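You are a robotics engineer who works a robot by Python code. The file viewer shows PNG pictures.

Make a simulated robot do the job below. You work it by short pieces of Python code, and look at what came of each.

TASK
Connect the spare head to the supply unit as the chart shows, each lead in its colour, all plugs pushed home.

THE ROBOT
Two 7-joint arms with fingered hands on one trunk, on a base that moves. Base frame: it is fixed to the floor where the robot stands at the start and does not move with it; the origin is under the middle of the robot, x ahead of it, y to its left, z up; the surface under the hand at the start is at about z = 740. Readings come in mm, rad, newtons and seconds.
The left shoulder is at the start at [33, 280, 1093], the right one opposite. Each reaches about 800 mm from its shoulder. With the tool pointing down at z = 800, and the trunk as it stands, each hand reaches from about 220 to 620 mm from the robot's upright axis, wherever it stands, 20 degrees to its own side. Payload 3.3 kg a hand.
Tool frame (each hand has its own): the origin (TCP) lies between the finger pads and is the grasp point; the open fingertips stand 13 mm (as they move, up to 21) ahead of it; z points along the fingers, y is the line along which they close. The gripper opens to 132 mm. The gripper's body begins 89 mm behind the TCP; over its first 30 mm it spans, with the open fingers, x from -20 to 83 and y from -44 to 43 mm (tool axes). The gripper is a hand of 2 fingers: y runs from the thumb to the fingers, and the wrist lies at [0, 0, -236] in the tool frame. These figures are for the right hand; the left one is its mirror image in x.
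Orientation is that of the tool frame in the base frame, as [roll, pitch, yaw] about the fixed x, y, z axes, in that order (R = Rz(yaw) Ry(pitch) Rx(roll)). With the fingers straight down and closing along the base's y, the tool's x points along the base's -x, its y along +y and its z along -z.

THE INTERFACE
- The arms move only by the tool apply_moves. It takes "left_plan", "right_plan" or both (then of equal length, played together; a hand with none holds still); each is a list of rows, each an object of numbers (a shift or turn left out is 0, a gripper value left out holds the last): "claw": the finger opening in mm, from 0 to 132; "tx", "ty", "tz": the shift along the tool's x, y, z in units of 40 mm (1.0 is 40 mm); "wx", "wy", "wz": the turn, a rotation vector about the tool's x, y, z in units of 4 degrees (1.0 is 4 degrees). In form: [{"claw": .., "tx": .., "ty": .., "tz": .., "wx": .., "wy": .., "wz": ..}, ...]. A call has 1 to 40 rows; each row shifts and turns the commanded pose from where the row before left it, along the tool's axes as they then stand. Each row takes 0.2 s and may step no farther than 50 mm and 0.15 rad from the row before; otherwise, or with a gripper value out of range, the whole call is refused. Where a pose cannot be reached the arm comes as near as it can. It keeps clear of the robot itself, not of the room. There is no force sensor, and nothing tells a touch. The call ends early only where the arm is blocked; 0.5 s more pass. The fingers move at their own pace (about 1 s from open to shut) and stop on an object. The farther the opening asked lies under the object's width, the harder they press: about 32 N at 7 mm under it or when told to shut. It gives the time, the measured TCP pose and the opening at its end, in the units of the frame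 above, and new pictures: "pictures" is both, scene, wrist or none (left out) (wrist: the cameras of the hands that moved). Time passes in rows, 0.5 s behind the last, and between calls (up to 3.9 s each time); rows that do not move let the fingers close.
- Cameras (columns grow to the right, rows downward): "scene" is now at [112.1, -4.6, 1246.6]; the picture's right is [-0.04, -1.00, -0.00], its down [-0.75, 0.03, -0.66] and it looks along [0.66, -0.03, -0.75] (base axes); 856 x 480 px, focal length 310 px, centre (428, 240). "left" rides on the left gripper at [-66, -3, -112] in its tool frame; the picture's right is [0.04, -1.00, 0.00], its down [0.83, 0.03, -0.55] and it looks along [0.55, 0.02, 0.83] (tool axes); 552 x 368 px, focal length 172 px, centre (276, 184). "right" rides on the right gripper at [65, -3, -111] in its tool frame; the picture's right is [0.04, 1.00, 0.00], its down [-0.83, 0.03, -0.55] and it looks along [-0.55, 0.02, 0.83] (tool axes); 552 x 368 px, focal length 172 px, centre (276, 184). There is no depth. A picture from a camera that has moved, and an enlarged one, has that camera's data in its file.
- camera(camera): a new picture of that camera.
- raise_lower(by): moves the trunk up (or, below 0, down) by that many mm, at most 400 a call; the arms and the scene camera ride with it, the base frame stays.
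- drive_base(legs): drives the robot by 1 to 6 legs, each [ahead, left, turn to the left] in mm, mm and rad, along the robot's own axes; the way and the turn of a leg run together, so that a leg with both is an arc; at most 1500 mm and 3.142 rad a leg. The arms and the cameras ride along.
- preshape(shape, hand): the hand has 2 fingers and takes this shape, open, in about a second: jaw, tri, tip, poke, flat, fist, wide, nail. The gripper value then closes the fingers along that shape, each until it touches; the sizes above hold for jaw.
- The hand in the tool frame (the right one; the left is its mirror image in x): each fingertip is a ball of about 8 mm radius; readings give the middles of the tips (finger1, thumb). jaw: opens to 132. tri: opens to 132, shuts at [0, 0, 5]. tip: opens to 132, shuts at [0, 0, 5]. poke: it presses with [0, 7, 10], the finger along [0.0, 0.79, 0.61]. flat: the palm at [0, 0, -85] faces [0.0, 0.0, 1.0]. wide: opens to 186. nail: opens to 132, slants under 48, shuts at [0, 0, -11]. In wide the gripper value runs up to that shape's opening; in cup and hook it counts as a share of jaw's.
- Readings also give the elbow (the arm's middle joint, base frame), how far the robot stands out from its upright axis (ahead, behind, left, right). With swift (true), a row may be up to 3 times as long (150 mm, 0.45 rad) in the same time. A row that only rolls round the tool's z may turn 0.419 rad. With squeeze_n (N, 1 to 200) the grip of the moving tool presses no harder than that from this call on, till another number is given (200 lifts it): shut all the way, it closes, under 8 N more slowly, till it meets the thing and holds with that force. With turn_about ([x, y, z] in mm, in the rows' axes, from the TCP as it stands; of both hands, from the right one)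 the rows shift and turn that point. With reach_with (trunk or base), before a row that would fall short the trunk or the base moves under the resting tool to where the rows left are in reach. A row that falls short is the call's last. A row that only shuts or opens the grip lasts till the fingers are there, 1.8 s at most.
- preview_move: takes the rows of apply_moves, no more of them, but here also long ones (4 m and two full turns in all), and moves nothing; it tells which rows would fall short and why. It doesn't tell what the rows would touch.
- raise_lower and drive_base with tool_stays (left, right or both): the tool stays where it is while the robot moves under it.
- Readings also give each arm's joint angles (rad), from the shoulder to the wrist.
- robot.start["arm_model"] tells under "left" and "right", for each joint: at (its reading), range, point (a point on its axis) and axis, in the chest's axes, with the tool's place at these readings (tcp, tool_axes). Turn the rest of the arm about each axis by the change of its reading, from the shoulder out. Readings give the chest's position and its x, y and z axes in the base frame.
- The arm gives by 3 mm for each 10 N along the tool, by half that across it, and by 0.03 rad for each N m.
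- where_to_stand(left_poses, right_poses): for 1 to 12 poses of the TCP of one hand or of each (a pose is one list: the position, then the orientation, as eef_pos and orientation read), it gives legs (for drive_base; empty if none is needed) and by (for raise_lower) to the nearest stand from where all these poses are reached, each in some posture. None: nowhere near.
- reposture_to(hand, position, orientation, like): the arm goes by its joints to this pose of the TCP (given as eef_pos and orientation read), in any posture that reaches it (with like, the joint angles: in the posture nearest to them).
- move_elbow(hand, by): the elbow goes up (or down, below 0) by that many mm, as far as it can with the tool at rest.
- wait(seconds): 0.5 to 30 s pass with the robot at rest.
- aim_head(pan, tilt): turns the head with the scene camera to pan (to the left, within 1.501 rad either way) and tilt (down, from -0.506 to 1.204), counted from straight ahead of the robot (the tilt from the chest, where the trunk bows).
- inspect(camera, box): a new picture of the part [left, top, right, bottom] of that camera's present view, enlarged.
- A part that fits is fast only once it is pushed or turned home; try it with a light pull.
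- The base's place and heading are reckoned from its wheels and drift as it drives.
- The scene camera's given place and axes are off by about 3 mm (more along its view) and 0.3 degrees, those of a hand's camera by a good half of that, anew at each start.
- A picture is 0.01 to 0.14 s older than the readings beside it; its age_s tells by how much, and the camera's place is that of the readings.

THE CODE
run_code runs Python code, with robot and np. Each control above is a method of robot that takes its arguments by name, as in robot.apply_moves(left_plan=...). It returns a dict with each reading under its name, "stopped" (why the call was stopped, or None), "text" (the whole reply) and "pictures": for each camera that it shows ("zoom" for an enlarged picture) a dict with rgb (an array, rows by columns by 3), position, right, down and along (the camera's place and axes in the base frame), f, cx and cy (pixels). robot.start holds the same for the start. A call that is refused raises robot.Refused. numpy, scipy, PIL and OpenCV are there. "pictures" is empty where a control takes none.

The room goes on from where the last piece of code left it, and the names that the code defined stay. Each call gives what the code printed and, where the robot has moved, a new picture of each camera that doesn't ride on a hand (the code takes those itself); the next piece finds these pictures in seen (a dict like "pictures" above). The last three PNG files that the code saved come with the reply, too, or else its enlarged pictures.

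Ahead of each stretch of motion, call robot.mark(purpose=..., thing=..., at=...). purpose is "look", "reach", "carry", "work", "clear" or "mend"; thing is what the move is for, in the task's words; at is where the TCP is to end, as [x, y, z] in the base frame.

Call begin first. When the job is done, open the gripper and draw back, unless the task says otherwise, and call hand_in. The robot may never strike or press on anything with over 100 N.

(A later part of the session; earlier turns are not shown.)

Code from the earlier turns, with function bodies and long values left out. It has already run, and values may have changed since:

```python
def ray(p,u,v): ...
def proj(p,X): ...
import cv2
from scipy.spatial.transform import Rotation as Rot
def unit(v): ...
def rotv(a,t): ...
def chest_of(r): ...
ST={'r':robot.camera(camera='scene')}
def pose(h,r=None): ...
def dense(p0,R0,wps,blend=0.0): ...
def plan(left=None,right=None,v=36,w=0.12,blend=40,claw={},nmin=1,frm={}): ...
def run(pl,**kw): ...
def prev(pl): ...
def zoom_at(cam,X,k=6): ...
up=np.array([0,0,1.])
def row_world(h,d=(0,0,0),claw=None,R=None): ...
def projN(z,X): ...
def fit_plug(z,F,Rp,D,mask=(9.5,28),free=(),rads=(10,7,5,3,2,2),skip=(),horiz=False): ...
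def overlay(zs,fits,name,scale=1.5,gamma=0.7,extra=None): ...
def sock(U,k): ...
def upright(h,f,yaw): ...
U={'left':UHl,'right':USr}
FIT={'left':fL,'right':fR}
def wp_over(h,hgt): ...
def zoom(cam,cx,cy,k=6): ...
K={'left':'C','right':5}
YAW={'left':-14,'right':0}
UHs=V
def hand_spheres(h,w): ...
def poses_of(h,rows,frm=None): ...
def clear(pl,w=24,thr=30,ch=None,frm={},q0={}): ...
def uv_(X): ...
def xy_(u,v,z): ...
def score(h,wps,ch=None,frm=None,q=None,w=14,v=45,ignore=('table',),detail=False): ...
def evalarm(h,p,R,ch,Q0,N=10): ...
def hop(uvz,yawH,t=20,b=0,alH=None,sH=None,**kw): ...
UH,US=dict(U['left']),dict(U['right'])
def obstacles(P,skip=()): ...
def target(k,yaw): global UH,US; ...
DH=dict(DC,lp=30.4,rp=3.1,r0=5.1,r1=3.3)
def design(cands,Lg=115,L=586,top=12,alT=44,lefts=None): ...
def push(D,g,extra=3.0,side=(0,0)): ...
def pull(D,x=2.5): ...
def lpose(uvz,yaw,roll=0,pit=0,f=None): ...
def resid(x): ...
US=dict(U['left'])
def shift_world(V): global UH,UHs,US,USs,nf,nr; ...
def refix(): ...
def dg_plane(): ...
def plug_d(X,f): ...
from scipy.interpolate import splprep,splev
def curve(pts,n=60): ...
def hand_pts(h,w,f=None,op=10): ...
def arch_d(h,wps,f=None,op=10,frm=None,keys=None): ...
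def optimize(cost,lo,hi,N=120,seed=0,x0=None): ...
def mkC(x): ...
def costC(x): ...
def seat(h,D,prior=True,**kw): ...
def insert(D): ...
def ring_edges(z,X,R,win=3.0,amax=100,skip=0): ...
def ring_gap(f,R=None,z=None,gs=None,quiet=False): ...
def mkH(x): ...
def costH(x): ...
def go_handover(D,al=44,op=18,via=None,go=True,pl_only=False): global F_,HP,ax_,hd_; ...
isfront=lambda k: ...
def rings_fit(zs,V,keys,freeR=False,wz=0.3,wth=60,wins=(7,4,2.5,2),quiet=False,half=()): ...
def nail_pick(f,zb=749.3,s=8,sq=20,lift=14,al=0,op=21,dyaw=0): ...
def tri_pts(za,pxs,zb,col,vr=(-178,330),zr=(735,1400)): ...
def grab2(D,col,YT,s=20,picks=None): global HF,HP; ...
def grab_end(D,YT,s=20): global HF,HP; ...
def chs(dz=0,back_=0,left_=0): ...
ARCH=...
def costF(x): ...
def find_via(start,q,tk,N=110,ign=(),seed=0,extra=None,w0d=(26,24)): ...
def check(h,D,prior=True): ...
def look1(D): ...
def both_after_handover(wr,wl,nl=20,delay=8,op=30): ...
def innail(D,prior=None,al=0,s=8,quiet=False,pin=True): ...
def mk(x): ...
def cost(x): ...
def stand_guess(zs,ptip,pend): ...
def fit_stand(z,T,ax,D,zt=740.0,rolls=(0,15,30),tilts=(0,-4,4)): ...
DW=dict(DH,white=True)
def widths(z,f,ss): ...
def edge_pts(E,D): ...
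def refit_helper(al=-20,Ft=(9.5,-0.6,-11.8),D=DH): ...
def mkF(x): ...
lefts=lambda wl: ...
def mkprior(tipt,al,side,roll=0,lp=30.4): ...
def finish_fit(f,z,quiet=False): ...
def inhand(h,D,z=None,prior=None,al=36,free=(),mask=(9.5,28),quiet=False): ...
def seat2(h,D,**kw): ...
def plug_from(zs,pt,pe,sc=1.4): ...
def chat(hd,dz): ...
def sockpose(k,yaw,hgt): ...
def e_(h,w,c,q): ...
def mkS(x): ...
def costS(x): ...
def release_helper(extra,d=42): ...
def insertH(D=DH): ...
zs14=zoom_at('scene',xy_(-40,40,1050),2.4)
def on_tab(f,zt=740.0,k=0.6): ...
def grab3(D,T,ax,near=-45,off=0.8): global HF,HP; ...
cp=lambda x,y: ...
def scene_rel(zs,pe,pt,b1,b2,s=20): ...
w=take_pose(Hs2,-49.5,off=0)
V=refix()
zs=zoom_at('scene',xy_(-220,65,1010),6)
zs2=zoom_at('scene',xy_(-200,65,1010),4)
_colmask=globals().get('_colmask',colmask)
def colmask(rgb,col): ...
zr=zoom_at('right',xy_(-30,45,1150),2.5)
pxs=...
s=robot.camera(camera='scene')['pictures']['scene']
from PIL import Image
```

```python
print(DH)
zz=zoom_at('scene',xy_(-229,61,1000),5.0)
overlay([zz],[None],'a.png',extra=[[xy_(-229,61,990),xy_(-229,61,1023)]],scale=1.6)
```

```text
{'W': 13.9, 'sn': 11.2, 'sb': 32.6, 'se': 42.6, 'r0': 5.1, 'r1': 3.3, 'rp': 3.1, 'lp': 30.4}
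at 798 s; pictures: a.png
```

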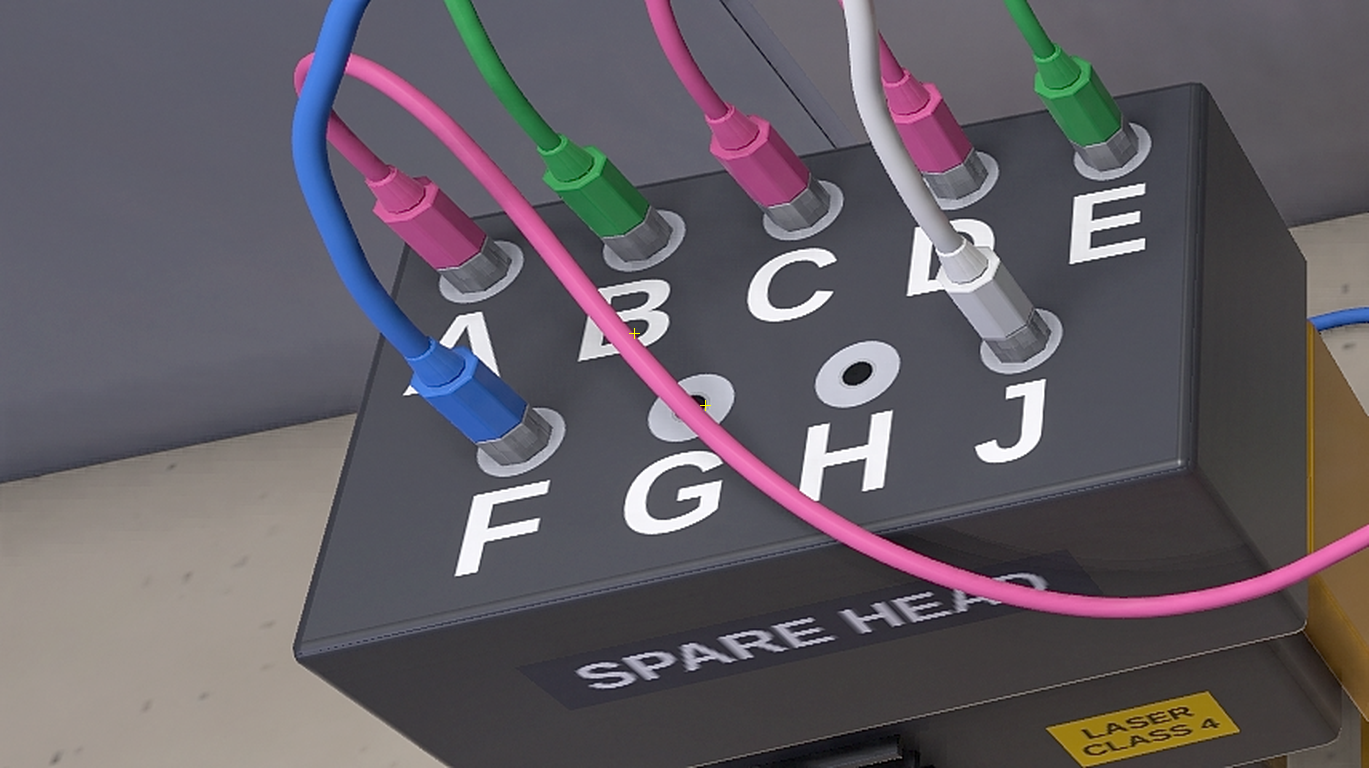

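```python
target('G',-6)
def tpose(tip,t,yaw=None,d=(-0.8,0.6),f=None):
    f=f or FIT['left'];yaw=YAW['left'] if yaw is None else yaw
    dv=unit(xy_(d[0]*10,d[1]*10,0)-xy_(0,0,0));R=rotv(np.cross(up,dv),np.radians(t))@upright('left',f,yaw)
    return np.array(tip,float)-R@f['tipt'],R
XG=sock(U['left'],'G');print(XG,uv_(XG))
ch=chest_of(ST['r'])
def gaps(w,f=None):
    f=f or FIT['left'];X,r=hand_pts('left',w,f,12);o=obstacles(X);res={k:round(float((v-r).min()),1) for k,v in o.items() if (v-r).min()<25}
    for k in ('A3','F8','J7'):
        Dm=np.linalg.norm(X[:,None]-ARCH[k][None],axis=2).min(1)-r-2.7;res[k]=(round(float(Dm.min()),1),int(Dm.argmin()))
    return res
off_=xy_(-6,5,0)-xy_(0,0,0)
for yaw in (-14,-6,0,6):
  for d in ((-0.8,0.6),(-0.6,0.8)):
    print(yaw,d)
    for tip,t in ((XG+off_+up*10,25),(XG-up*1,23),(XG-up*5,10),(XG-up*30,0)):
        w=tpose(tip,t,yaw,d);e=evalarm('left',*w,ch,np.array([0.9,0.3,-1.6,1.6,0.3,0,0.]),N=10);print('  ',t,gaps(w),np.round(e[1],2),e[2] and round(e[2]),np.round(e[4],2) if e[4] is not None else None)
print(len(hand_pts('left',w,FIT['left'],12)[0]),hand_spheres('left',12).round())
```

```text
[679.13 150.32 989.35] [-229.07   64.35  989.35]
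-14 (-0.8, 0.6)
Traceback (most recent call last):
  File "code333", line 18, in <module>
    w=tpose(tip,t,yaw,d);e=evalarm('left',*w,ch,np.array([0.9,0.3,-1.6,1.6,0.3,0,0.]),N=10);print('  ',t,gaps(w),np.round(e[1],2),e[2] and round(e[2]),np.round(e[4],2) if e[4] is not None else None)
                                                                                                         ~~~~^^^
  File "code333", line 11, in gaps
    Dm=np.linalg.norm(X[:,None]-ARCH[k][None],axis=2).min(1)-r-2.7;res[k]=(round(float(Dm.min()),1),int(Dm.argmin()))
                                ~~~~^^^
KeyError: 'J7'
at 798 s; pictures: none, as the robot has not moved
```

```python
print(ARCH.keys())
ARCH['J7']=curve([(-148,61,1030),(-142,48,1095),(-118,20,1160),(-44,8,1204),(4,3,1189),(70,3,1095),(71,32,1037),(64,55,960),(61,61,912)])
for yaw in (-14,-6,0,6):
  for d in ((-0.8,0.6),(-0.6,0.8)):
    print(yaw,d)
    for tip,t in ((XG+off_+up*10,25),(XG-up*1,23),(XG-up*5,10),(XG-up*30,0)):
        w=tpose(tip,t,yaw,d);e=evalarm('left',*w,ch,np.array([0.9,0.3,-1.6,1.6,0.3,0,0.]),N=10);print('  ',t,gaps(w),e[1] and np.round(e[1],2),e[2] and round(e[2]),np.round(e[4],2) if e[4] is not None else None)
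print(len(hand_pts('left',w,FIT['left'],12)[0]),hand_spheres('left',12).round())
```

```text
dict_keys(['A3', 'F8'])
-14 (-0.8, 0.6)
   25 {'head': 5.5, 'plugF': -2.8, 'A3': (1.0, 24), 'F8': (3.7, 0), 'J7': (82.7, 23)} 0.53 52 [ 0.52  1.48 -1.4   1.98  0.37 -0.3   0.1 ]
   23 {'head': -5.5, 'plugF': -4.1, 'A3': (-2.1, 26), 'F8': (4.4, 0), 'J7': (74.5, 8)} 0.55 41 [ 0.84  1.44 -1.72  1.96  0.35 -0.35  0.11]
   10 {'head': -9.2, 'plugF': -2.3, 'A3': (-7.6, 26), 'F8': (0.3, 2), 'J7': (60.3, 10)} 0.49 33 [ 1.13  1.4  -1.76  2.02 -0.13 -0.55  0.26]
   0 {'head': -34.1, 'plugF': -5.4, 'A3': (-4.1, 29), 'F8': (4.0, 2), 'J7': (46.9, 10)} 0.56 13 [ 1.12  1.26 -1.62  1.95 -0.47 -0.65  0.38]
-14 (-0.6, 0.8)
   25 {'head': 5.5, 'plugF': 2.8, 'A3': (0.1, 24), 'F8': (9.4, 0), 'J7': (80.4, 8)} 0.49 55 [ 0.47  1.43 -1.44  2.02  0.56 -0.41 -0.1 ]
   23 {'head': -5.5, 'plugF': 1.0, 'A3': (-2.0, 25), 'F8': (9.2, 0), 'J7': (71.1, 8)} 0.51 43 [ 0.7   1.4  -1.67  2.    0.52 -0.46 -0.07]
   10 {'head': -9.2, 'plugF': 0.4, 'A3': (-7.3, 26), 'F8': (3.6, 2), 'J7': (58.6, 10)} 0.47 34 [ 1.08  1.39 -1.74  2.05 -0.06 -0.62  0.19]
   0 {'head': -34.1, 'plugF': -5.4, 'A3': (-4.1, 29), 'F8': (4.0, 2), 'J7': (46.9, 10)} 0.56 13 [ 1.2   1.25 -1.72  1.95 -0.45 -0.65  0.39]
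-6 (-0.8, 0.6)
   25 {'head': 5.5, 'plugF': -1.4, 'A3': (1.0, 24), 'F8': (5.2, 0), 'J7': (82.7, 23)} 0.47 53 [ 0.83  1.47 -1.72  2.04  0.39 -0.47  0.2 ]
   23 {'head': -5.5, 'plugF': -3.4, 'A3': (-2.1, 26), 'F8': (5.1, 0), 'J7': (72.5, 9)} 0.49 44 [ 0.89  1.42 -1.76  2.02  0.34 -0.51  0.21]
   10 {'head': -9.2, 'plugF': 0.2, 'A3': (-7.6, 26), 'F8': (4.0, 2), 'J7': (58.4, 10)} 0.45 36 [ 1.14  1.36 -1.74  2.06 -0.2  -0.71  0.42]
   0 {'head': -34.1, 'plugF': -3.6, 'A3': (-4.1, 29), 'F8': (5.7, 2), 'J7': (43.1, 13)} 0.54 17 [ 1.2   1.19 -1.69  1.97 -0.57 -0.79  0.61]
-6 (-0.6, 0.8)
   25 {'head': 5.5, 'plugF': 4.0, 'A3': (0.1, 24), 'F8': (10.8, 0), 'J7': (79.8, 9)} 0.44 56 [ 0.72  1.4  -1.72  2.08  0.63 -0.58 -0.04]
   23 {'head': -5.5, 'plugF': 1.8, 'A3': (-2.0, 25), 'F8': (10.0, 0), 'J7': (69.2, 9)} 0.46 46 [ 0.63  1.36 -1.58  2.05  0.54 -0.62 -0.02]
   10 {'head': -9.2, 'plugF': 2.9, 'A3': (-7.3, 26), 'F8': (7.1, 2), 'J7': (56.6, 10)} 0.43 38 [ 1.12  1.34 -1.76  2.08 -0.12 -0.79  0.35]
   0 {'head': -34.1, 'plugF': -3.6, 'A3': (-4.1, 29), 'F8': (5.7, 2), 'J7': (43.1, 13)} 0.54 17 [ 1.18  1.2  -1.66  1.97 -0.58 -0.79  0.6 ]
0 (-0.8, 0.6)
   25 {'head': 5.5, 'plugF': -0.1, 'A3': (1.0, 24), 'F8': (6.6, 0), 'J7': (81.3, 9)} 0.43 54 [ 0.83  1.45 -1.69  2.09  0.36 -0.59  0.28]
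   23 {'head': -5.5, 'plugF': -2.5, 'A3': (-2.1, 26), 'F8': (6.0, 0), 'J7': (70.6, 9)} 0.45 45 [ 0.9   1.4  -1.74  2.06  0.31 -0.64  0.3 ]
   10 {'head': -9.2, 'plugF': 2.1, 'A3': (-7.6, 26), 'F8': (6.9, 2), 'J7': (56.6, 9)} 0.44 39 [ 1.19  1.31 -1.76  2.08 -0.3  -0.82  0.59]
   0 {'head': -34.1, 'plugF': -1.5, 'A3': (-4.1, 29), 'F8': (7.7, 2), 'J7': (38.4, 13)} 0.54 21 [ 1.22  1.13 -1.68  1.97 -0.71 -0.88  0.81]
0 (-0.6, 0.8)
   25 {'head': 5.5, 'plugF': 5.1, 'A3': (0.1, 24), 'F8': (12.0, 0), 'J7': (77.7, 9)} 0.4 57 [ 0.65  1.37 -1.63  2.11  0.64 -0.7  -0.01]
   23 {'head': -5.5, 'plugF': 2.7, 'A3': (-2.0, 25), 'F8': (10.9, 0), 'J7': (67.2, 9)} 0.43 47 [ 0.72  1.33 -1.67  2.08  0.57 -0.74  0.03]
   10 {'head': -9.2, 'plugF': 4.1, 'A3': (-7.3, 26), 'F8': (10.0, 2), 'J7': (55.0, 9)} 0.41 40 [ 1.17  1.3  -1.79  2.1  -0.21 -0.9   0.52]
   0 {'head': -34.1, 'plugF': -1.5, 'A3': (-4.1, 29), 'F8': (7.7, 2), 'J7': (38.4, 13)} 0.55 21 [ 1.17  1.14 -1.63  1.97 -0.72 -0.88  0.8 ]
6 (-0.8, 0.6)
   25 {'head': 5.5, 'plugF': 1.3, 'A3': (1.0, 24), 'F8': (8.1, 0), 'J7': (79.6, 9)} 0.39 56 [ 0.92  1.43 -1.76  2.12  0.31 -0.72  0.38]
   23 {'head': -5.5, 'plugF': -1.3, 'A3': (-2.1, 26), 'F8': (7.1, 0), 'J7': (69.0, 9)} 0.42 47 [ 0.95  1.38 -1.76  2.09  0.25 -0.76  0.41]
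   10 {'head': -9.2, 'plugF': 2.4, 'A3': (-7.6, 26), 'F8': (9.9, 2), 'J7': (53.8, 11)} 0.43 41 [ 1.25  1.25 -1.78  2.08 -0.46 -0.92  0.82]
   0 {'head': -34.1, 'plugF': 1.0, 'A3': (-4.1, 29), 'F8': (10.0, 2), 'J7': (33.9, 13)} 0.56 25 [ 1.29  1.05 -1.74  1.95 -0.88 -0.93  1.08]
6 (-0.6, 0.8)
   25 {'head': 5.5, 'plugF': 6.4, 'A3': (0.1, 24), 'F8': (13.4, 0), 'J7': (75.9, 9)} 0.38 58 [ 0.78  1.33 -1.76  2.14  0.68 -0.83  0.05]
   23 {'head': -5.5, 'plugF': 3.8, 'A3': (-2.0, 25), 'F8': (12.0, 0), 'J7': (65.4, 9)} 0.41 48 [ 0.75  1.3  -1.68  2.11  0.58 -0.87  0.08]
   10 {'head': -9.2, 'plugF': 4.5, 'A3': (-7.3, 26), 'F8': (12.8, 0), 'J7': (52.3, 11)} 0.41 43 [ 1.22  1.24 -1.79  2.1  -0.38 -1.    0.75]
   0 {'head': -34.1, 'plugF': 1.0, 'A3': (-4.1, 29), 'F8': (10.0, 2), 'J7': (33.9, 13)} 0.56 25 [ 1.27  1.05 -1.72  1.95 -0.88 -0.93  1.07]
30 [[  -0.  -14.    5.    9.]
 [  -5.  -26.  -15.   10.]
 [   5.  -26.  -15.   10.]
 [  -0.  -34.  -33.   10.]
 [  -5.  -40.  -52.   12.]
 [   5.  -40.  -52.   12.]
 [  -0.  -36.  -75.   13.]
 [  -0.  -22. -110.   25.]
 [  -0.   14.    5.    9.]
 [  -5.   26.  -15.   10.]
 [   5.   26.  -15.   10.]
 [  -0.   34.  -33.   10.]
 [  -5.   40.  -52.   12.]
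 [   5.   40.  -52.   12.]
 [  -0.   36.  -75.   13.]
 [  -0.   22. -110.   25.]
 [  -0.    0. -135.   34.]
 [  -0.    0. -175.   42.]
 [  -0.    0. -236.   52.]
 [ -69.    0. -119.   21.]
 [ -42.    0. -122.   10.]]
at 798 s; pictures: none, as the robot has not moved
```

```python
YAW['left']=-2;DG=(-0.7,0.7)
off_=xy_(-5,6,0)-xy_(0,0,0)
wl=tpose(XG+off_+up*11,25,d=DG);w5=wp_over('left',-32);wmid=tpose(XG-up*2,20,d=DG)
print(uv_(pose('left')[0]+pose('left')[1]@FIT['left']['tipt']), uv_(pose('right')[0]))
def mkG(x): return [lpose(x[0:3],x[3],0,x[4]),lpose(x[5:8],x[8],0,x[9]),tpose(xy_(*x[10:13]),x[14],x[13],DG),wl]
def costG(x):
    w=mkG(x);s=score('left',w+[wmid,w5],w=10,ignore=('table',));s2=score('left',w[:3],w=10,ignore=('table',));a=arch_d('left',w[:3],FIT['left']);a2=arch_d('left',w[3:],FIT['left'],frm=w[2]);P=np.array([pose('left')[0]]+[q[0] for q in w]);L=np.linalg.norm(np.diff(P,axis=0),axis=1).sum()
    tz=min(obstacles(np.array([p+R@FIT['left']['tipt'] for p,R in zip(*dense(*pose('left'),w[:3]))])[::5])['head'].min(),18)
    return 200*min(s[0],0.3)+min(s2[1],20)+min(a,18)+3*min(a2,2)+2*tz-0.08*L+10*s[3][0],round(s[0],2),round(s2[1]),s2[2],s[3].round(2),round(a),round(a2,1),round(tz),round(L)
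xG=optimize(costG,[-90,190,800,-45,-10, -215,150,960,-30,-15, -250,95,1008,-15,15],[0,260,900,-20,10, -140,210,1020,-5,10, -232,135,1020,0,27],N=150)
```

```text
[ 36.43 218.79 740.15] [ 130.04  214.68 1374.9 ]
[-84.2, 200.3, 832.8, -43.3, -1.1, -214.9, 150.0, 992.1, -30.0, 8.8, -238.2, 114.4, 1010.0, -11.8, 21.1] (np.float64(0.27), 32, 'head', array([ 1.3 ,  1.14, -1.82,  1.97, -0.62, -0.84,  0.76]), 19, np.float64(2.6), 18, 451)
at 798 s; pictures: none, as the robot has not moved
```

```python
cands=[((u,v,z),yh,t,b) for u in (90,108) for v in (85,105) for z in (1255,1270) for yh in (51,) for t in (45,) for b in (18,)]
out=design(cands,Lg=150,lefts=lambda w:mkG(xG),top=8)
print(ST['r']['right_joint angles'])
```

```text
8 reachable
((90, 85, 1255), 51, 45, 18) R 0.66/88 L 0.78/214 mid [-249.   52. 1252.] [-105.   -4. 1326.] tq 8 tw -57 maxd 544 n 20
((90, 85, 1270), 51, 45, 18) R 0.66/87 L 0.75/216 mid [-247.   55. 1254.] [-107.   -1. 1335.] tq 9 tw -61 maxd 545 n 20
((90, 105, 1255), 51, 45, 18) R 0.70/76 L 0.75/232 mid [-249.   60. 1255.] [-104.   11. 1330.] tq 8 tw -62 maxd 544 n 20
((90, 105, 1270), 51, 45, 18) R 0.70/76 L 0.74/234 mid [-248.   62. 1256.] [-105.   14. 1338.] tq 8 tw -65 maxd 544 n 20
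((108, 85, 1270), 51, 45, 18) R 0.70/76 L 0.76/209 mid [-234.   57. 1252.] [ -90.    3. 1331.] tq 9 tw -64 maxd 545 n 20
((108, 85, 1255), 51, 45, 18) R 0.70/75 L 0.76/206 mid [-235.   54. 1251.] [ -89.   -1. 1323.] tq 8 tw -61 maxd 544 n 20
((108, 105, 1270), 51, 45, 18) R 0.75/64 L 0.75/227 mid [-234.   64. 1254.] [ -89.   18. 1334.] tq 9 tw -68 maxd 545 n 20
((108, 105, 1255), 51, 45, 18) R 0.75/62 L 0.76/225 mid [-236.   61. 1253.] [ -88.   15. 1326.] tq 8 tw -65 maxd 544 n 20
[2.487, 0.073, -1.606, 1.805, -1.168, 0.234, -0.169]
at 798 s; pictures: none, as the robot has not moved
```

```python
ha_,hb_=hop((108,85,1268),51,45,18,alT=44)
pl=plan(left=mkG(xG),right=[ha_],v=28,w=0.085,blend=40);r=prev(pl);clear(pl,w=12,thr=40)
PL=poses_of('left',pl['left_plan']);print([tuple(uv_(p+R@FIT['left']['tipt']).round().astype(int)) for p,R in PL[-9:]])
if 'short' not in r['text']:
    robot.mark(purpose='carry',thing='white hose plug to socket G of the spare head',at=wl[0].tolist());run(pl);d=look1(DH)
```

```text
{'left_plan': 24, 'right_plan': 24} every row is in reach
left fingertips at the last pose, as now bent (base frame): [[661.0, 162.0, 1052.0], [662.0, 184.0, 1045.0]]
right fingertips at the last pose, as now bent (base frame): [[622.0, -171.0, 1276.0], [639.0, -188.0, 1271.0]]
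left margin 0.27 {'head': (30.4, 11, 0), 'plugF': (3.6, 23, 0)} end q [1.01, 1.41, -1.98, 2.09, 0.55, -0.62, 0.14] elb [ 366.  416. 1332.]
right margin 0.31 {} end q [1.58, 0.31, -1.5, 1.46, -0.52, 0.06, 0.23] elb [ 310. -516. 1387.]
[(np.int64(-221), np.int64(139), np.int64(996)), (np.int64(-224), np.int64(134), np.int64(999)), (np.int64(-228), np.int64(130), np.int64(1001)), (np.int64(-231), np.int64(125), np.int64(1004)), (np.int64(-234), np.int64(119), np.int64(1006)), (np.int64(-236), np.int64(108), np.int64(1007)), (np.int64(-236), np.int64(93), np.int64(1005)), (np.int64(-235), np.int64(78), np.int64(1002)), (np.int64(-234), np.int64(70), np.int64(1000))]
left [659.2, 174.9, 1049.1] [2.538, -0.918, 0.404] w 12.1 q [1.01, 1.42, -2.0, 2.11, 0.58, -0.62, 0.11] elb [366.0, 417.3, 1334.8]
right [637.6, -169.6, 1268.4] [2.657, 1.062, -2.773] w 8.7 q [1.59, 0.31, -1.51, 1.48, -0.51, 0.05, 0.24] elb [306.4, -518.7, 1389.2]
t 803.8 base [122.8, -98.9, -0.312] chest [127.8, -97.8, 1381.6] stopped None
["left joints allow a turn about the tool's z of: [3.142, -2.793]", "right joints allow a turn about the tool's z of: [3.491, -3.84]"]
left tip_t [-35.4   -0.28  40.64] alpha 47.7 side -1.9 s 19.5 off -2.4 roll -2 inl 0.77 rms 0.38 
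holes ['H', 'G'] o [747.37 205.32 989.35] th -4.85 rms 0.534
   by holes [-8.56  6.   11.21]
rings [('A', 26), ('B', 42), ('C', 44), ('D', 43), ('F', 61), ('G', 61), ('H', 44), ('J', 61), ('A', 37), ('B', 61), ('C', 61), ('D', 61), ('F', 61), ('G', 61), ('H', 41), ('J', 23)] o [750.16 203.2  988.61] th -5.84 Rfront 10.29 med 0.25
   by rings [-10.39   6.96  11.96]
left tip minus hole [-9.67  6.77 11.66] tilt deg [-13.55  18.66]
at 804 s; pictures: scene, a.png
```

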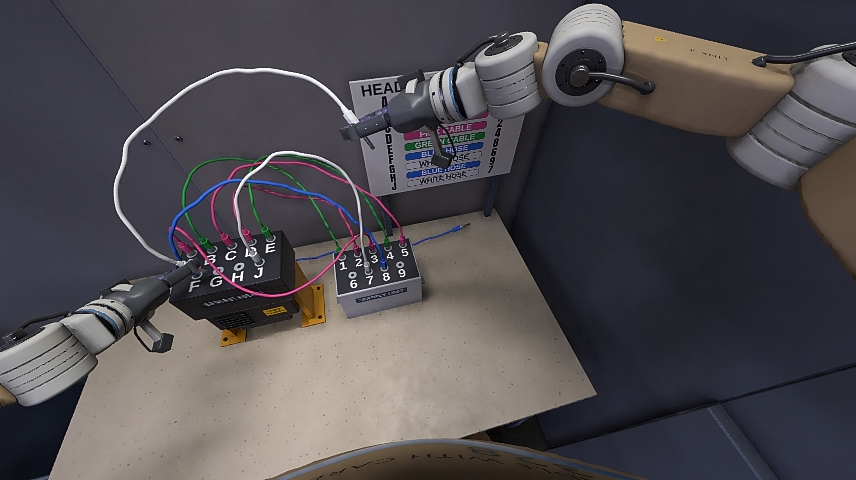

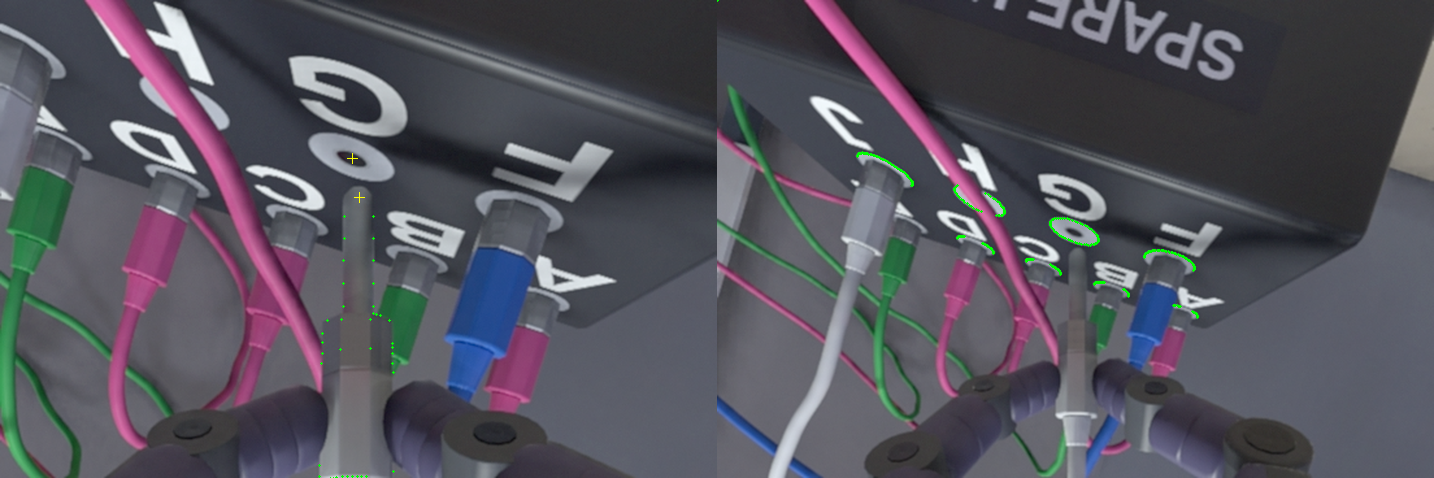

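```python
f=FIT['left'];z1=zoom_at('left',f['F']+f['ax']*4,3.2);z2=zoom_at('scene',f['F']-f['ax']*10,6)
def mk_(f): return [f['tip'],f['F'],f['F']+f['ax']*11.2,f['F']+f['ax']*32.6,f['F']+f['ax']*42.6,sock(U['left'],'G')]
overlay([z1,z2],[None,None],'a.png',extra=[mk_(f),mk_(f)],scale=1.4,gamma=0.6)
```

```text
at 804 s; pictures: a.png
```

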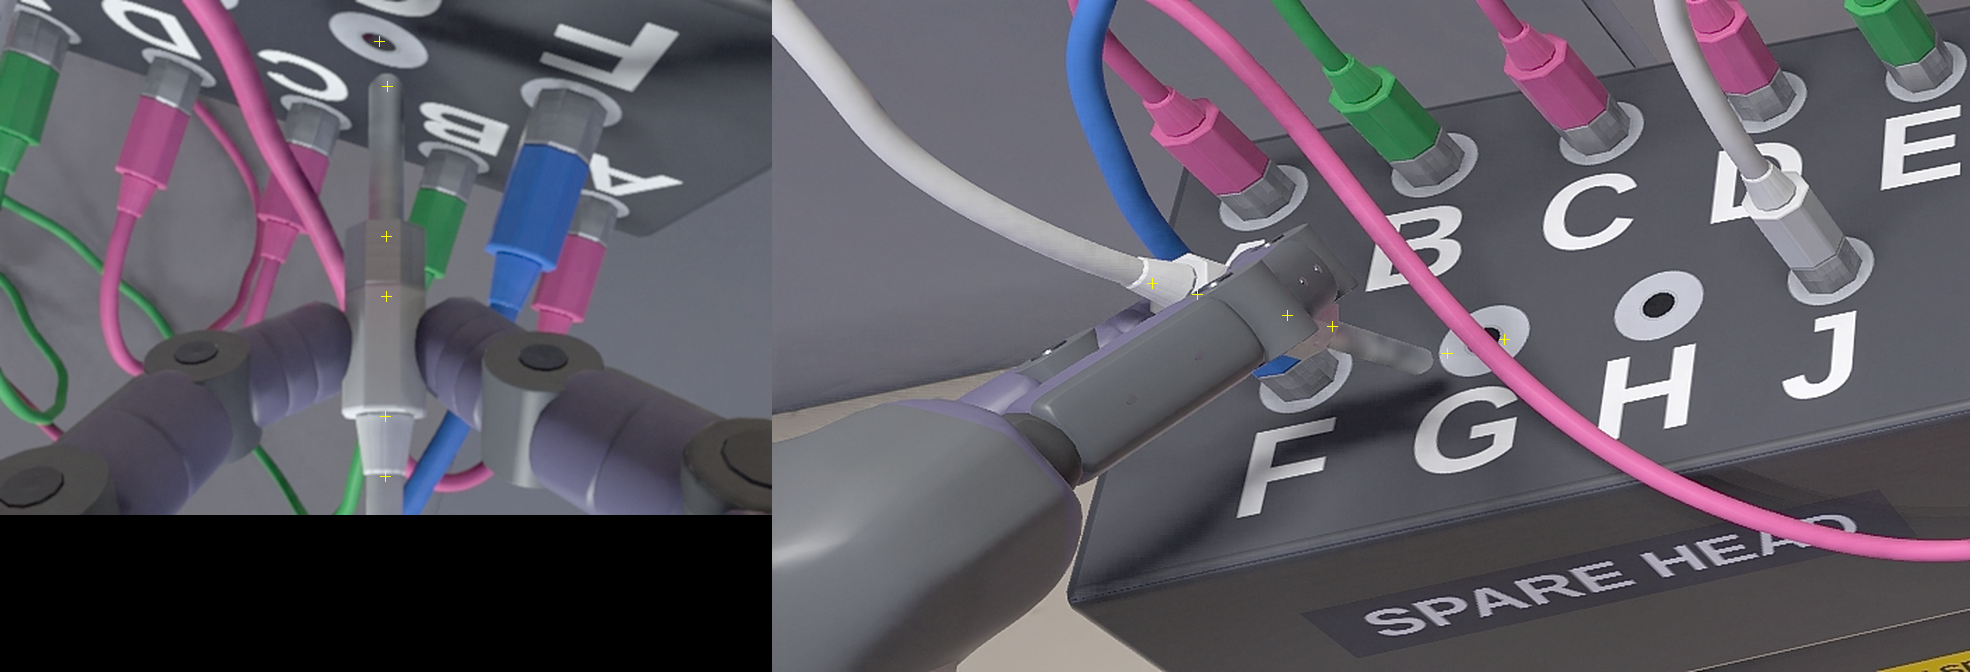

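```python
p,R=pose('left');f0=FIT['left'];zf=zoom('left',276,156,3.4);res=[]
for da in (0,-2,-4,-6):
  for doff in (0,1.5,-1.5):
    Rr=rotv(R[:,1],np.radians(da));
    piv=f0['F']+f0['ax']*19
    for sg in (1,-1):
        Rr=rotv(R[:,1],np.radians(da*sg));c=np.cross(R[:,1],f0['ax'])
        g=finish_fit(fit_plug(zf,piv+Rr@(f0['F']-piv)+c*doff,Rr@f0['R'],DW,rads=(4,3,2,1.5)),zf,True);res.append(g)
res.sort(key=lambda g:-(g['inl']-0.3*g['rms']))
for g in res[:12]: print(g['tipt'],'al %.1f s %.1f off %.1f inl %.2f rms %.2f'%(g['al'],g['s'],g['off'],g['inl'],g['rms']),'tip ok',g['ok'][-5:].sum(),'end ok',g['ok'][-10:-5].sum())
overlay([zf,zf],[res[0],res[4]],'a.png',scale=1.6,gamma=0.6)
```

```text
[-38.06  -0.24  38.8 ] al 41.5 s 20.3 off -0.1 inl 0.79 rms 0.37 tip ok 5 end ok 5
[-38.06  -0.24  38.8 ] al 41.5 s 20.3 off -0.1 inl 0.79 rms 0.37 tip ok 5 end ok 5
[-38.06  -0.24  38.8 ] al 41.5 s 20.3 off -0.1 inl 0.78 rms 0.37 tip ok 5 end ok 5
[-34.9   -0.26  40.54] al 49.1 s 19.1 off -3.3 inl 0.73 rms 0.34 tip ok 0 end ok 5
[-34.9   -0.26  40.54] al 49.1 s 19.1 off -3.3 inl 0.73 rms 0.34 tip ok 0 end ok 5
[-34.9   -0.26  40.53] al 49.1 s 19.1 off -3.3 inl 0.73 rms 0.34 tip ok 0 end ok 5
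[-34.87  -0.25  40.54] al 49.2 s 19.0 off -3.3 inl 0.73 rms 0.34 tip ok 0 end ok 5
[-34.9   -0.26  40.53] al 49.1 s 19.1 off -3.3 inl 0.72 rms 0.33 tip ok 0 end ok 5
[-34.9   -0.26  40.54] al 49.1 s 19.1 off -3.3 inl 0.72 rms 0.33 tip ok 0 end ok 5
[-34.9   -0.26  40.54] al 49.1 s 19.1 off -3.3 inl 0.72 rms 0.33 tip ok 0 end ok 5
[-34.9   -0.26  40.53] al 49.1 s 19.1 off -3.3 inl 0.72 rms 0.33 tip ok 0 end ok 5
[-34.9   -0.26  40.53] al 49.1 s 19.1 off -3.3 inl 0.72 rms 0.33 tip ok 0 end ok 5
at 804 s; pictures: a.png
```

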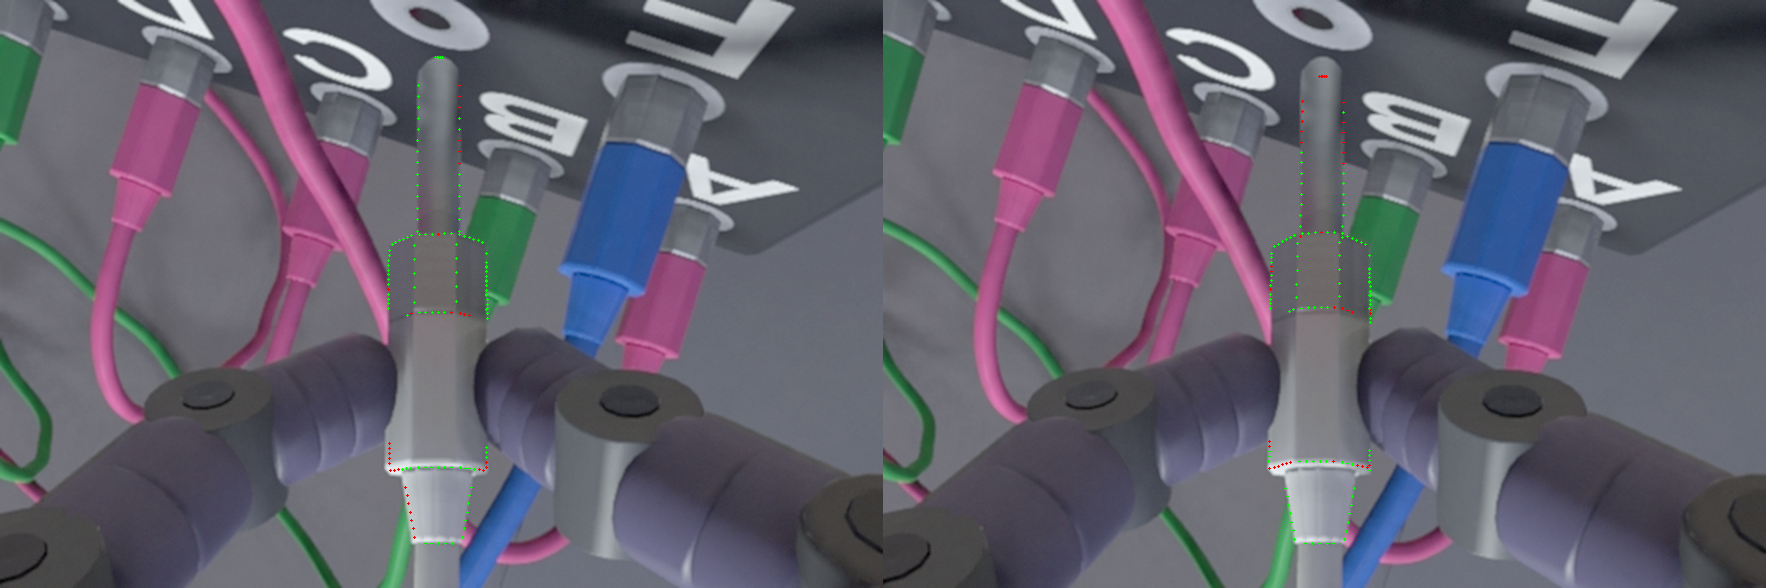

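```python
FIT['left']=res[0];f=FIT['left'];XG=sock(U['left'],'G');print('tip-hole',f['tip']-XG,np.degrees(f['ax'][:2]))
zs=dict(z2);c,a=ray(z2,(1490-772)/1.4,338/1.4);a=unit(a);Xs=c+a*((XG-c)@a);zs['position']=z2['position']+(XG-Xs);print('scene shift',XG-Xs)
print('tip in scene',proj(zs,f['tip'])*1.4+[772,0],'end',proj(zs,f['F']+f['ax']*42.6)*1.4+[772,0])
def near_tri(px):
    c,a=ray(z1,px[0]/1.4,px[1]/1.4);a=unit(a);T_=np.arange(60,260,0.25);P=c+T_[:,None]*a;uv=projN(zs,P)*1.4+[772,0]
    line=np.array([(1230,60),(1290,115),(1340,178),(1400,255),(1450,315),(1500,367),(1560,418),(1620,460),(1700,500)],float);t,_=splprep(line.T,s=20,k=3);L=np.array(splev(np.linspace(0,1,600),t)).T
    d=np.linalg.norm(uv[:,None]-L[None],axis=2).min(1);i=d.argmin();return P[i],d[i]
CAB=[]
for px in [(205,10),(228,55),(252,110),(280,165),(305,212),(328,255),(338,280)]:
    X,e=near_tri(px);CAB.append(X);print((uv_(X)-uv_(XG)).round(1),round(e,1))
```

```text
tip-hole [-12.68   6.58  10.47] [-7.47 18.64]
scene shift [-0.32 -2.5  -1.58]
tip in scene [1435.15  364.79] end [1137.95  263.21]
[22.  33.8 17.2] 0.5
[18.1 29.  21.2] 0.0
[13.5 22.6 26.8] 0.4
[ 7.9 14.5 32.5] 0.4
[ 2.5  5.9 37.8] 0.4
[-3.  -3.2 43.2] 0.5
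[-5.9 -8.3 47. ] 0.4
at 804 s; pictures: none, as the robot has not moved
```

```python
wl2=tpose(XG+up*2.5,8,d=DG);pl=plan(left=[wl2],v=6,w=0.05);r=prev(pl)
if 'short' not in r['text']:
    robot.mark(purpose='carry',thing='white hose plug to socket G of the spare head',at=wl2[0].tolist());run(pl);d=look1(DW)
```

```text
{'left_plan': 7} every row is in reach
left fingertips at the last pose, as now bent (base frame): [[676.0, 144.0, 1045.0], [676.0, 167.0, 1042.0]]
left [673.5, 156.4, 1045.2] [2.912, -0.925, 0.143] w 12.3 q [1.12, 1.3, -1.92, 2.13, 0.24, -0.96, 0.18] elb [397.5, 393.3, 1330.4]
right [637.5, -169.4, 1268.4] [2.657, 1.062, -2.773] w 8.7 q [1.59, 0.31, -1.51, 1.48, -0.51, 0.05, 0.24] elb [306.4, -518.7, 1389.2]
t 806.1 base [122.8, -98.9, -0.312] chest [128.1, -98.1, 1381.6] stopped None
["left joints allow a turn about the tool's z of: [3.316, -2.793]"]
tip_t [-37.73  -0.28  38.2 ] alpha 43.4 side -1.8 s 19.6 off -2.0 roll -2 inl 0.79 rms 0.35
holes ['H', 'G'] o [752.06 199.77 988.9 ] th -9.02 rms 0.277
   by holes [-0.68 -0.27  3.74]
rings [('A', 17), ('B', 50), ('C', 43), ('D', 57), ('F', 61), ('G', 56), ('H', 44), ('J', 61), ('A', 17), ('B', 61), ('C', 49), ('D', 61), ('F', 61), ('G', 56), ('H', 42)] o [748.31 203.27 988.76] th -5.57 Rfront 10.29 med 0.25
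   by rings [-0.09  0.34  3.89]
left tip minus hole [0.62 0.25 3.54] tilt deg [-6.87  6.28]
at 806 s; pictures: scene, a.png
```

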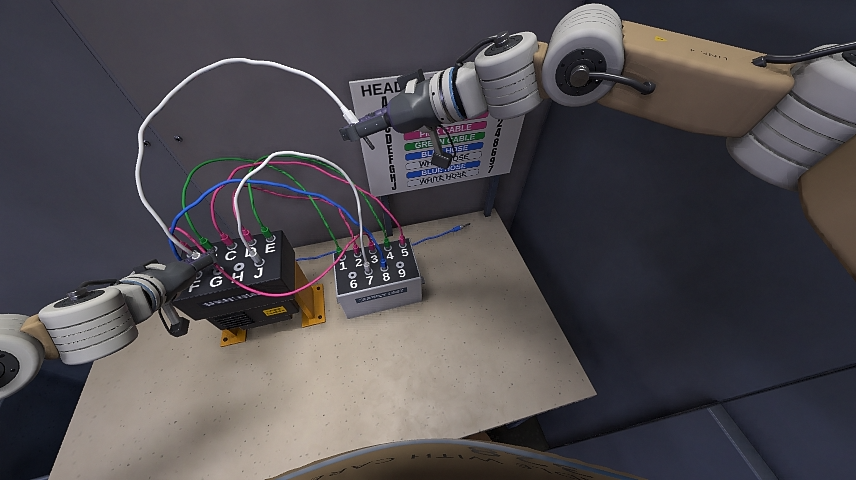

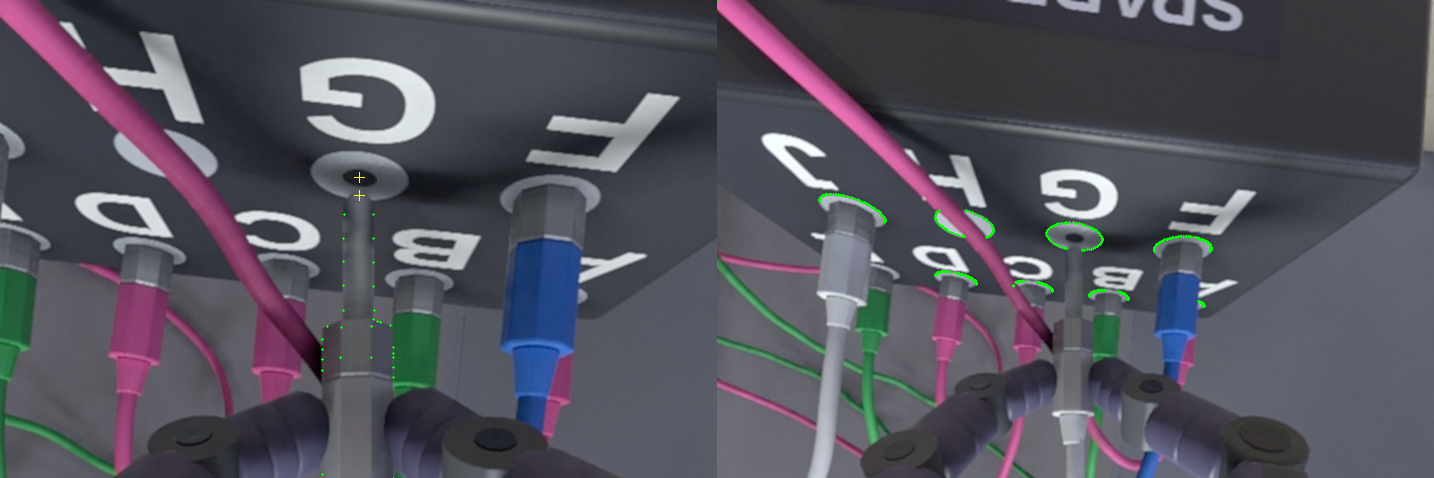

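```python
XG=sock(U['left'],'G');w1_=tpose(XG-up*1.5,4.5,d=DG);w2_=wp_over('left',-7)
pl=plan(left=[w1_,w2_],v=3.5,w=0.045,blend=0);rows=pl['left_plan']+[row_world('left',(0,0,-5),R=w2_[1])]*3
robot.mark(purpose='work',thing='push the plug into socket G',at=wp_over('left',-30.4)[0].tolist())
ST['zc']=w2_[0][2]-15;run({'left_plan':rows});g,d=seat2('left',DW)
z3=zoom_at('scene',XG+up*15,6);overlay([FIT['left']['zr'],z3],[None,None],'a.png',scale=1.3)
```

```text
left [679.6, 149.9, 1023.5] [3.097, -0.82, -0.002] w 12.8 q [1.28, 1.19, -1.88, 2.06, -0.36, -0.99, 0.6] elb [426.2, 370.4, 1330.1]
right [637.2, -169.6, 1268.8] [2.657, 1.06, -2.775] w 8.7 q [1.6, 0.31, -1.51, 1.48, -0.52, 0.06, 0.24] elb [310.1, -513.8, 1386.5]
t 808.4 base [122.7, -98.9, -0.312] chest [125.7, -98.7, 1378.2] stopped None
["left joints allow a turn about the tool's z of: [3.84, -2.618]"]
  ring: gap 12.49 R 10.31 side -0.07 n 61 rms 0.22
  gap 12.49 s 19.1 inl 0.75 tilt [-4.   -0.21] ring minus model [ 1.99 -0.39 -0.88] tcp [ 679.6  149.9 1023.5]
  near edge 12.01
at 809 s; pictures: scene, a.png
```

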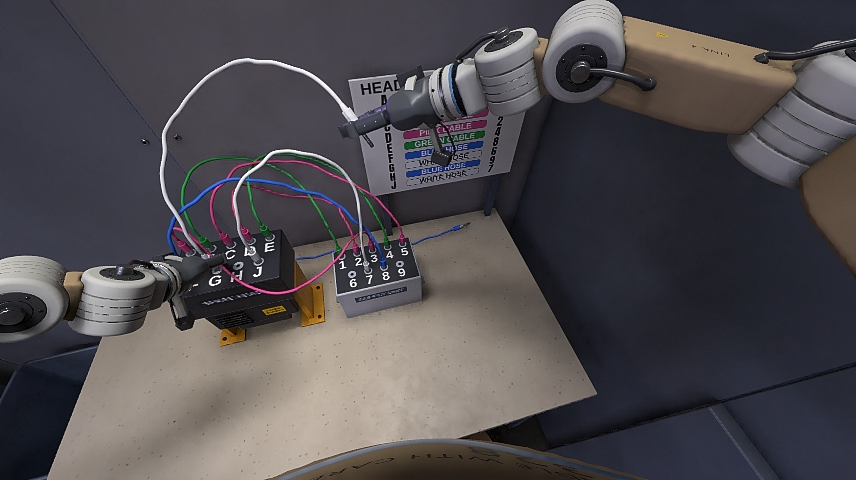

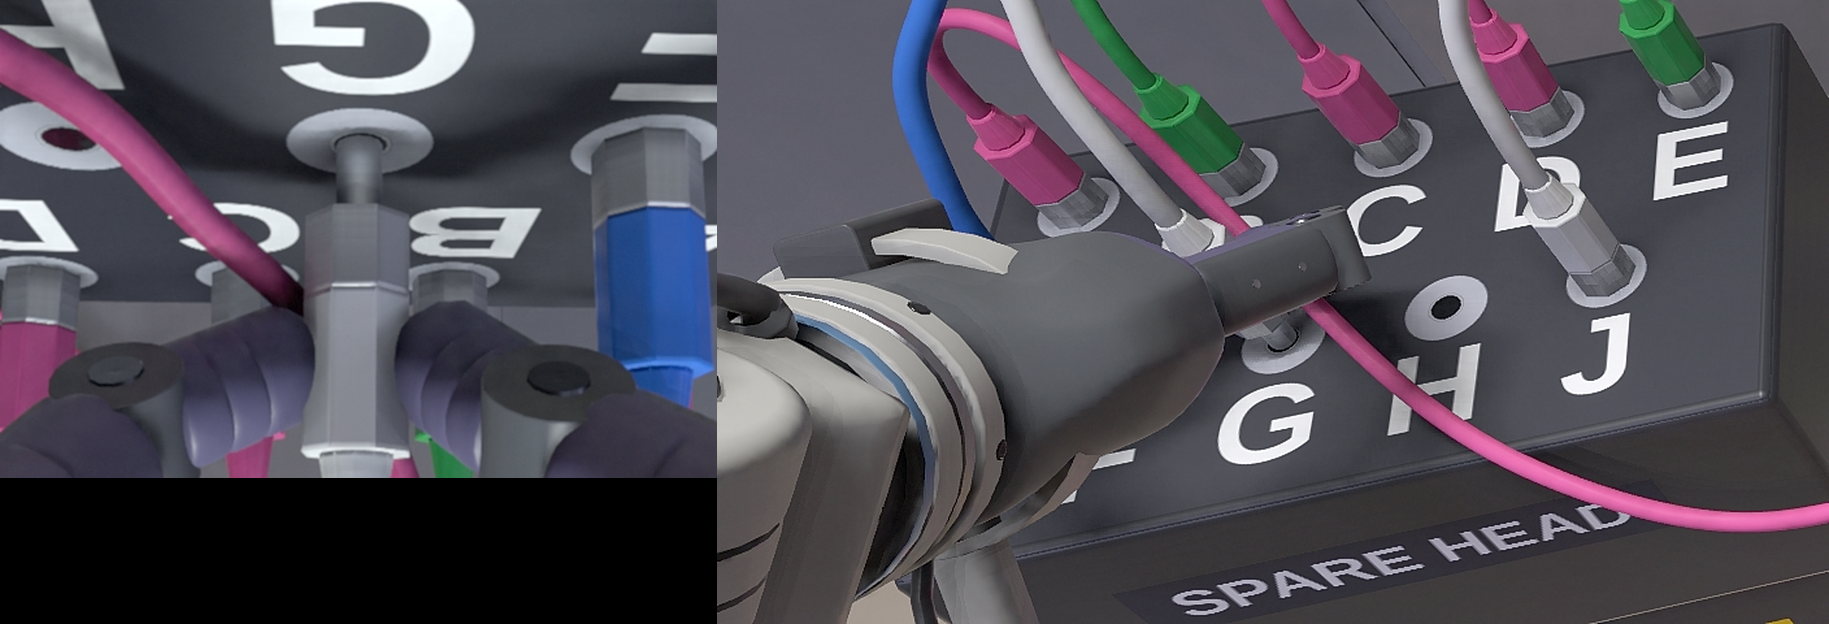

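```python
print('preload',pose('left')[0][2]-ST['zc'],w2_[0],pose('left')[0]);f=FIT['left'];print(f['al'],f['s'],f['off'],f['F']-XG,f['tip']-XG)
print(np.degrees(Rot.from_matrix(pose('left')[1]@w2_[1].T).as_rotvec()))
p,R=pose('left');res=[]
for da in (0,3,6,-3):
    Rr=rotv(R[:,1],np.radians(da));piv=f['F']+f['ax']*19
    for Dm in (DW,DH):
        g_=finish_fit(fit_plug(f['z'],piv+Rr@(f['F']-piv),Rr@f['R'],Dm,skip=('pin','tip'),rads=(3,2,1.5)),f['z'],True);print(da,'al %.1f s %.1f off %.1f inl %.2f rms %.2f'%(g_['al'],g_['s'],g_['off'],g_['inl'],g_['rms']),np.degrees(g_['ax'][:2]),g_['F']-XG)
```

```text
preload 2.750896642103953 [ 679.29  150.3  1035.75] [ 679.6  149.9 1023.5]
46.98844636570206 19.05329112526748 -2.592062638392908 [ 1.11 -0.5  11.58] [  3.24  -0.39 -18.74]
[ 0.06 -0.43  0.03]
0 al 47.1 s 19.0 off -2.7 inl 0.74 rms 0.37 [-4.08 -0.22] [ 1.08 -0.49 11.6 ]
0 al 45.7 s 19.4 off -1.9 inl 0.76 rms 0.38 [-2.76 -0.32] [ 1.43 -0.52 11.33]
3 al 48.4 s 18.8 off -2.9 inl 0.69 rms 0.37 [-5.42 -0.11] [ 1.23 -0.51 11.76]
3 al 46.3 s 19.3 off -2.2 inl 0.72 rms 0.36 [-3.3  -0.29] [ 1.32 -0.52 11.41]
6 al 52.5 s 18.6 off -3.4 inl 0.60 rms 0.36 [-9.5   0.21] [ 2.09 -0.57 11.91]
6 al 46.7 s 19.8 off -1.1 inl 0.67 rms 0.36 [-3.73 -0.27] [ 2.56 -0.58 10.99]
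-3 al 43.8 s 19.1 off -2.4 inl 0.79 rms 0.35 [-0.81 -0.43] [ 0.23 -0.44 11.68]
-3 al 41.9 s 19.6 off -1.0 inl 0.76 rms 0.29 [ 1.07 -0.56] [ 1.   -0.48 11.16]
at 809 s; pictures: none, as the robot has not moved
```

```python
ims=[];g,d=push(DW,11.8,extra=3.2);ims.append(FIT['left']['zr']);g1=g;ok=False
if g<0.6:
    g,d=pull(DW,3.8);ims.append(FIT['left']['zr']);ok=g<0.55 and g-g1<0.4
overlay(ims,[None]*len(ims),'a.png',scale=1.4);print('HOME' if ok else 'NOT YET')
```

```text
left [678.3, 151.1, 1012.5] [3.093, -0.82, 0.006] w 12.9 q [1.24, 1.17, -1.9, 2.03, -0.27, -0.99, 0.54] elb [425.9, 368.6, 1327.3]
right [636.2, -170.6, 1267.8] [2.657, 1.06, -2.775] w 8.7 q [1.6, 0.31, -1.51, 1.48, -0.52, 0.06, 0.24] elb [310.1, -513.8, 1386.5]
t 809.8 base [122.8, -98.9, -0.312] chest [125.8, -98.8, 1377.4] stopped None
["left joints allow a turn about the tool's z of: [3.84, -2.618]"]
  ring: gap 0.56 R 10.24 side -0.04 n 58 rms 0.21
  gap 0.56 s 18.6 inl 0.74 tilt [-3.83 -0.12] ring minus model [0.08 0.65 0.48] tcp [ 678.3  151.1 1012.5]
  near edge 0.10
  preload 6.8
left [679.2, 150.9, 1014.5] [3.1, -0.811, -0.004] w 12.8 q [1.25, 1.18, -1.88, 2.04, -0.33, -0.98, 0.58] elb [425.9, 365.6, 1325.3]
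right [637.2, -169.7, 1267.7] [2.657, 1.061, -2.773] w 8.7 q [1.6, 0.31, -1.51, 1.48, -0.52, 0.05, 0.25] elb [307.2, -521.3, 1385.1]
t 811.0 base [122.8, -98.9, -0.312] chest [128.6, -99.4, 1377.8] stopped None
["left joints allow a turn about the tool's z of: [3.84, -2.618]"]
  ring: gap 0.35 R 10.13 side 0.06 n 60 rms 0.24
  gap 0.35 s 19.6 inl 0.81 tilt [-1.4  -0.03] ring minus model [-0.41  0.36  1.76] tcp [ 679.2  150.9 1014.5]
  near edge 0.18
  pull 1.8
HOME
at 811 s; pictures: scene, a.png
```

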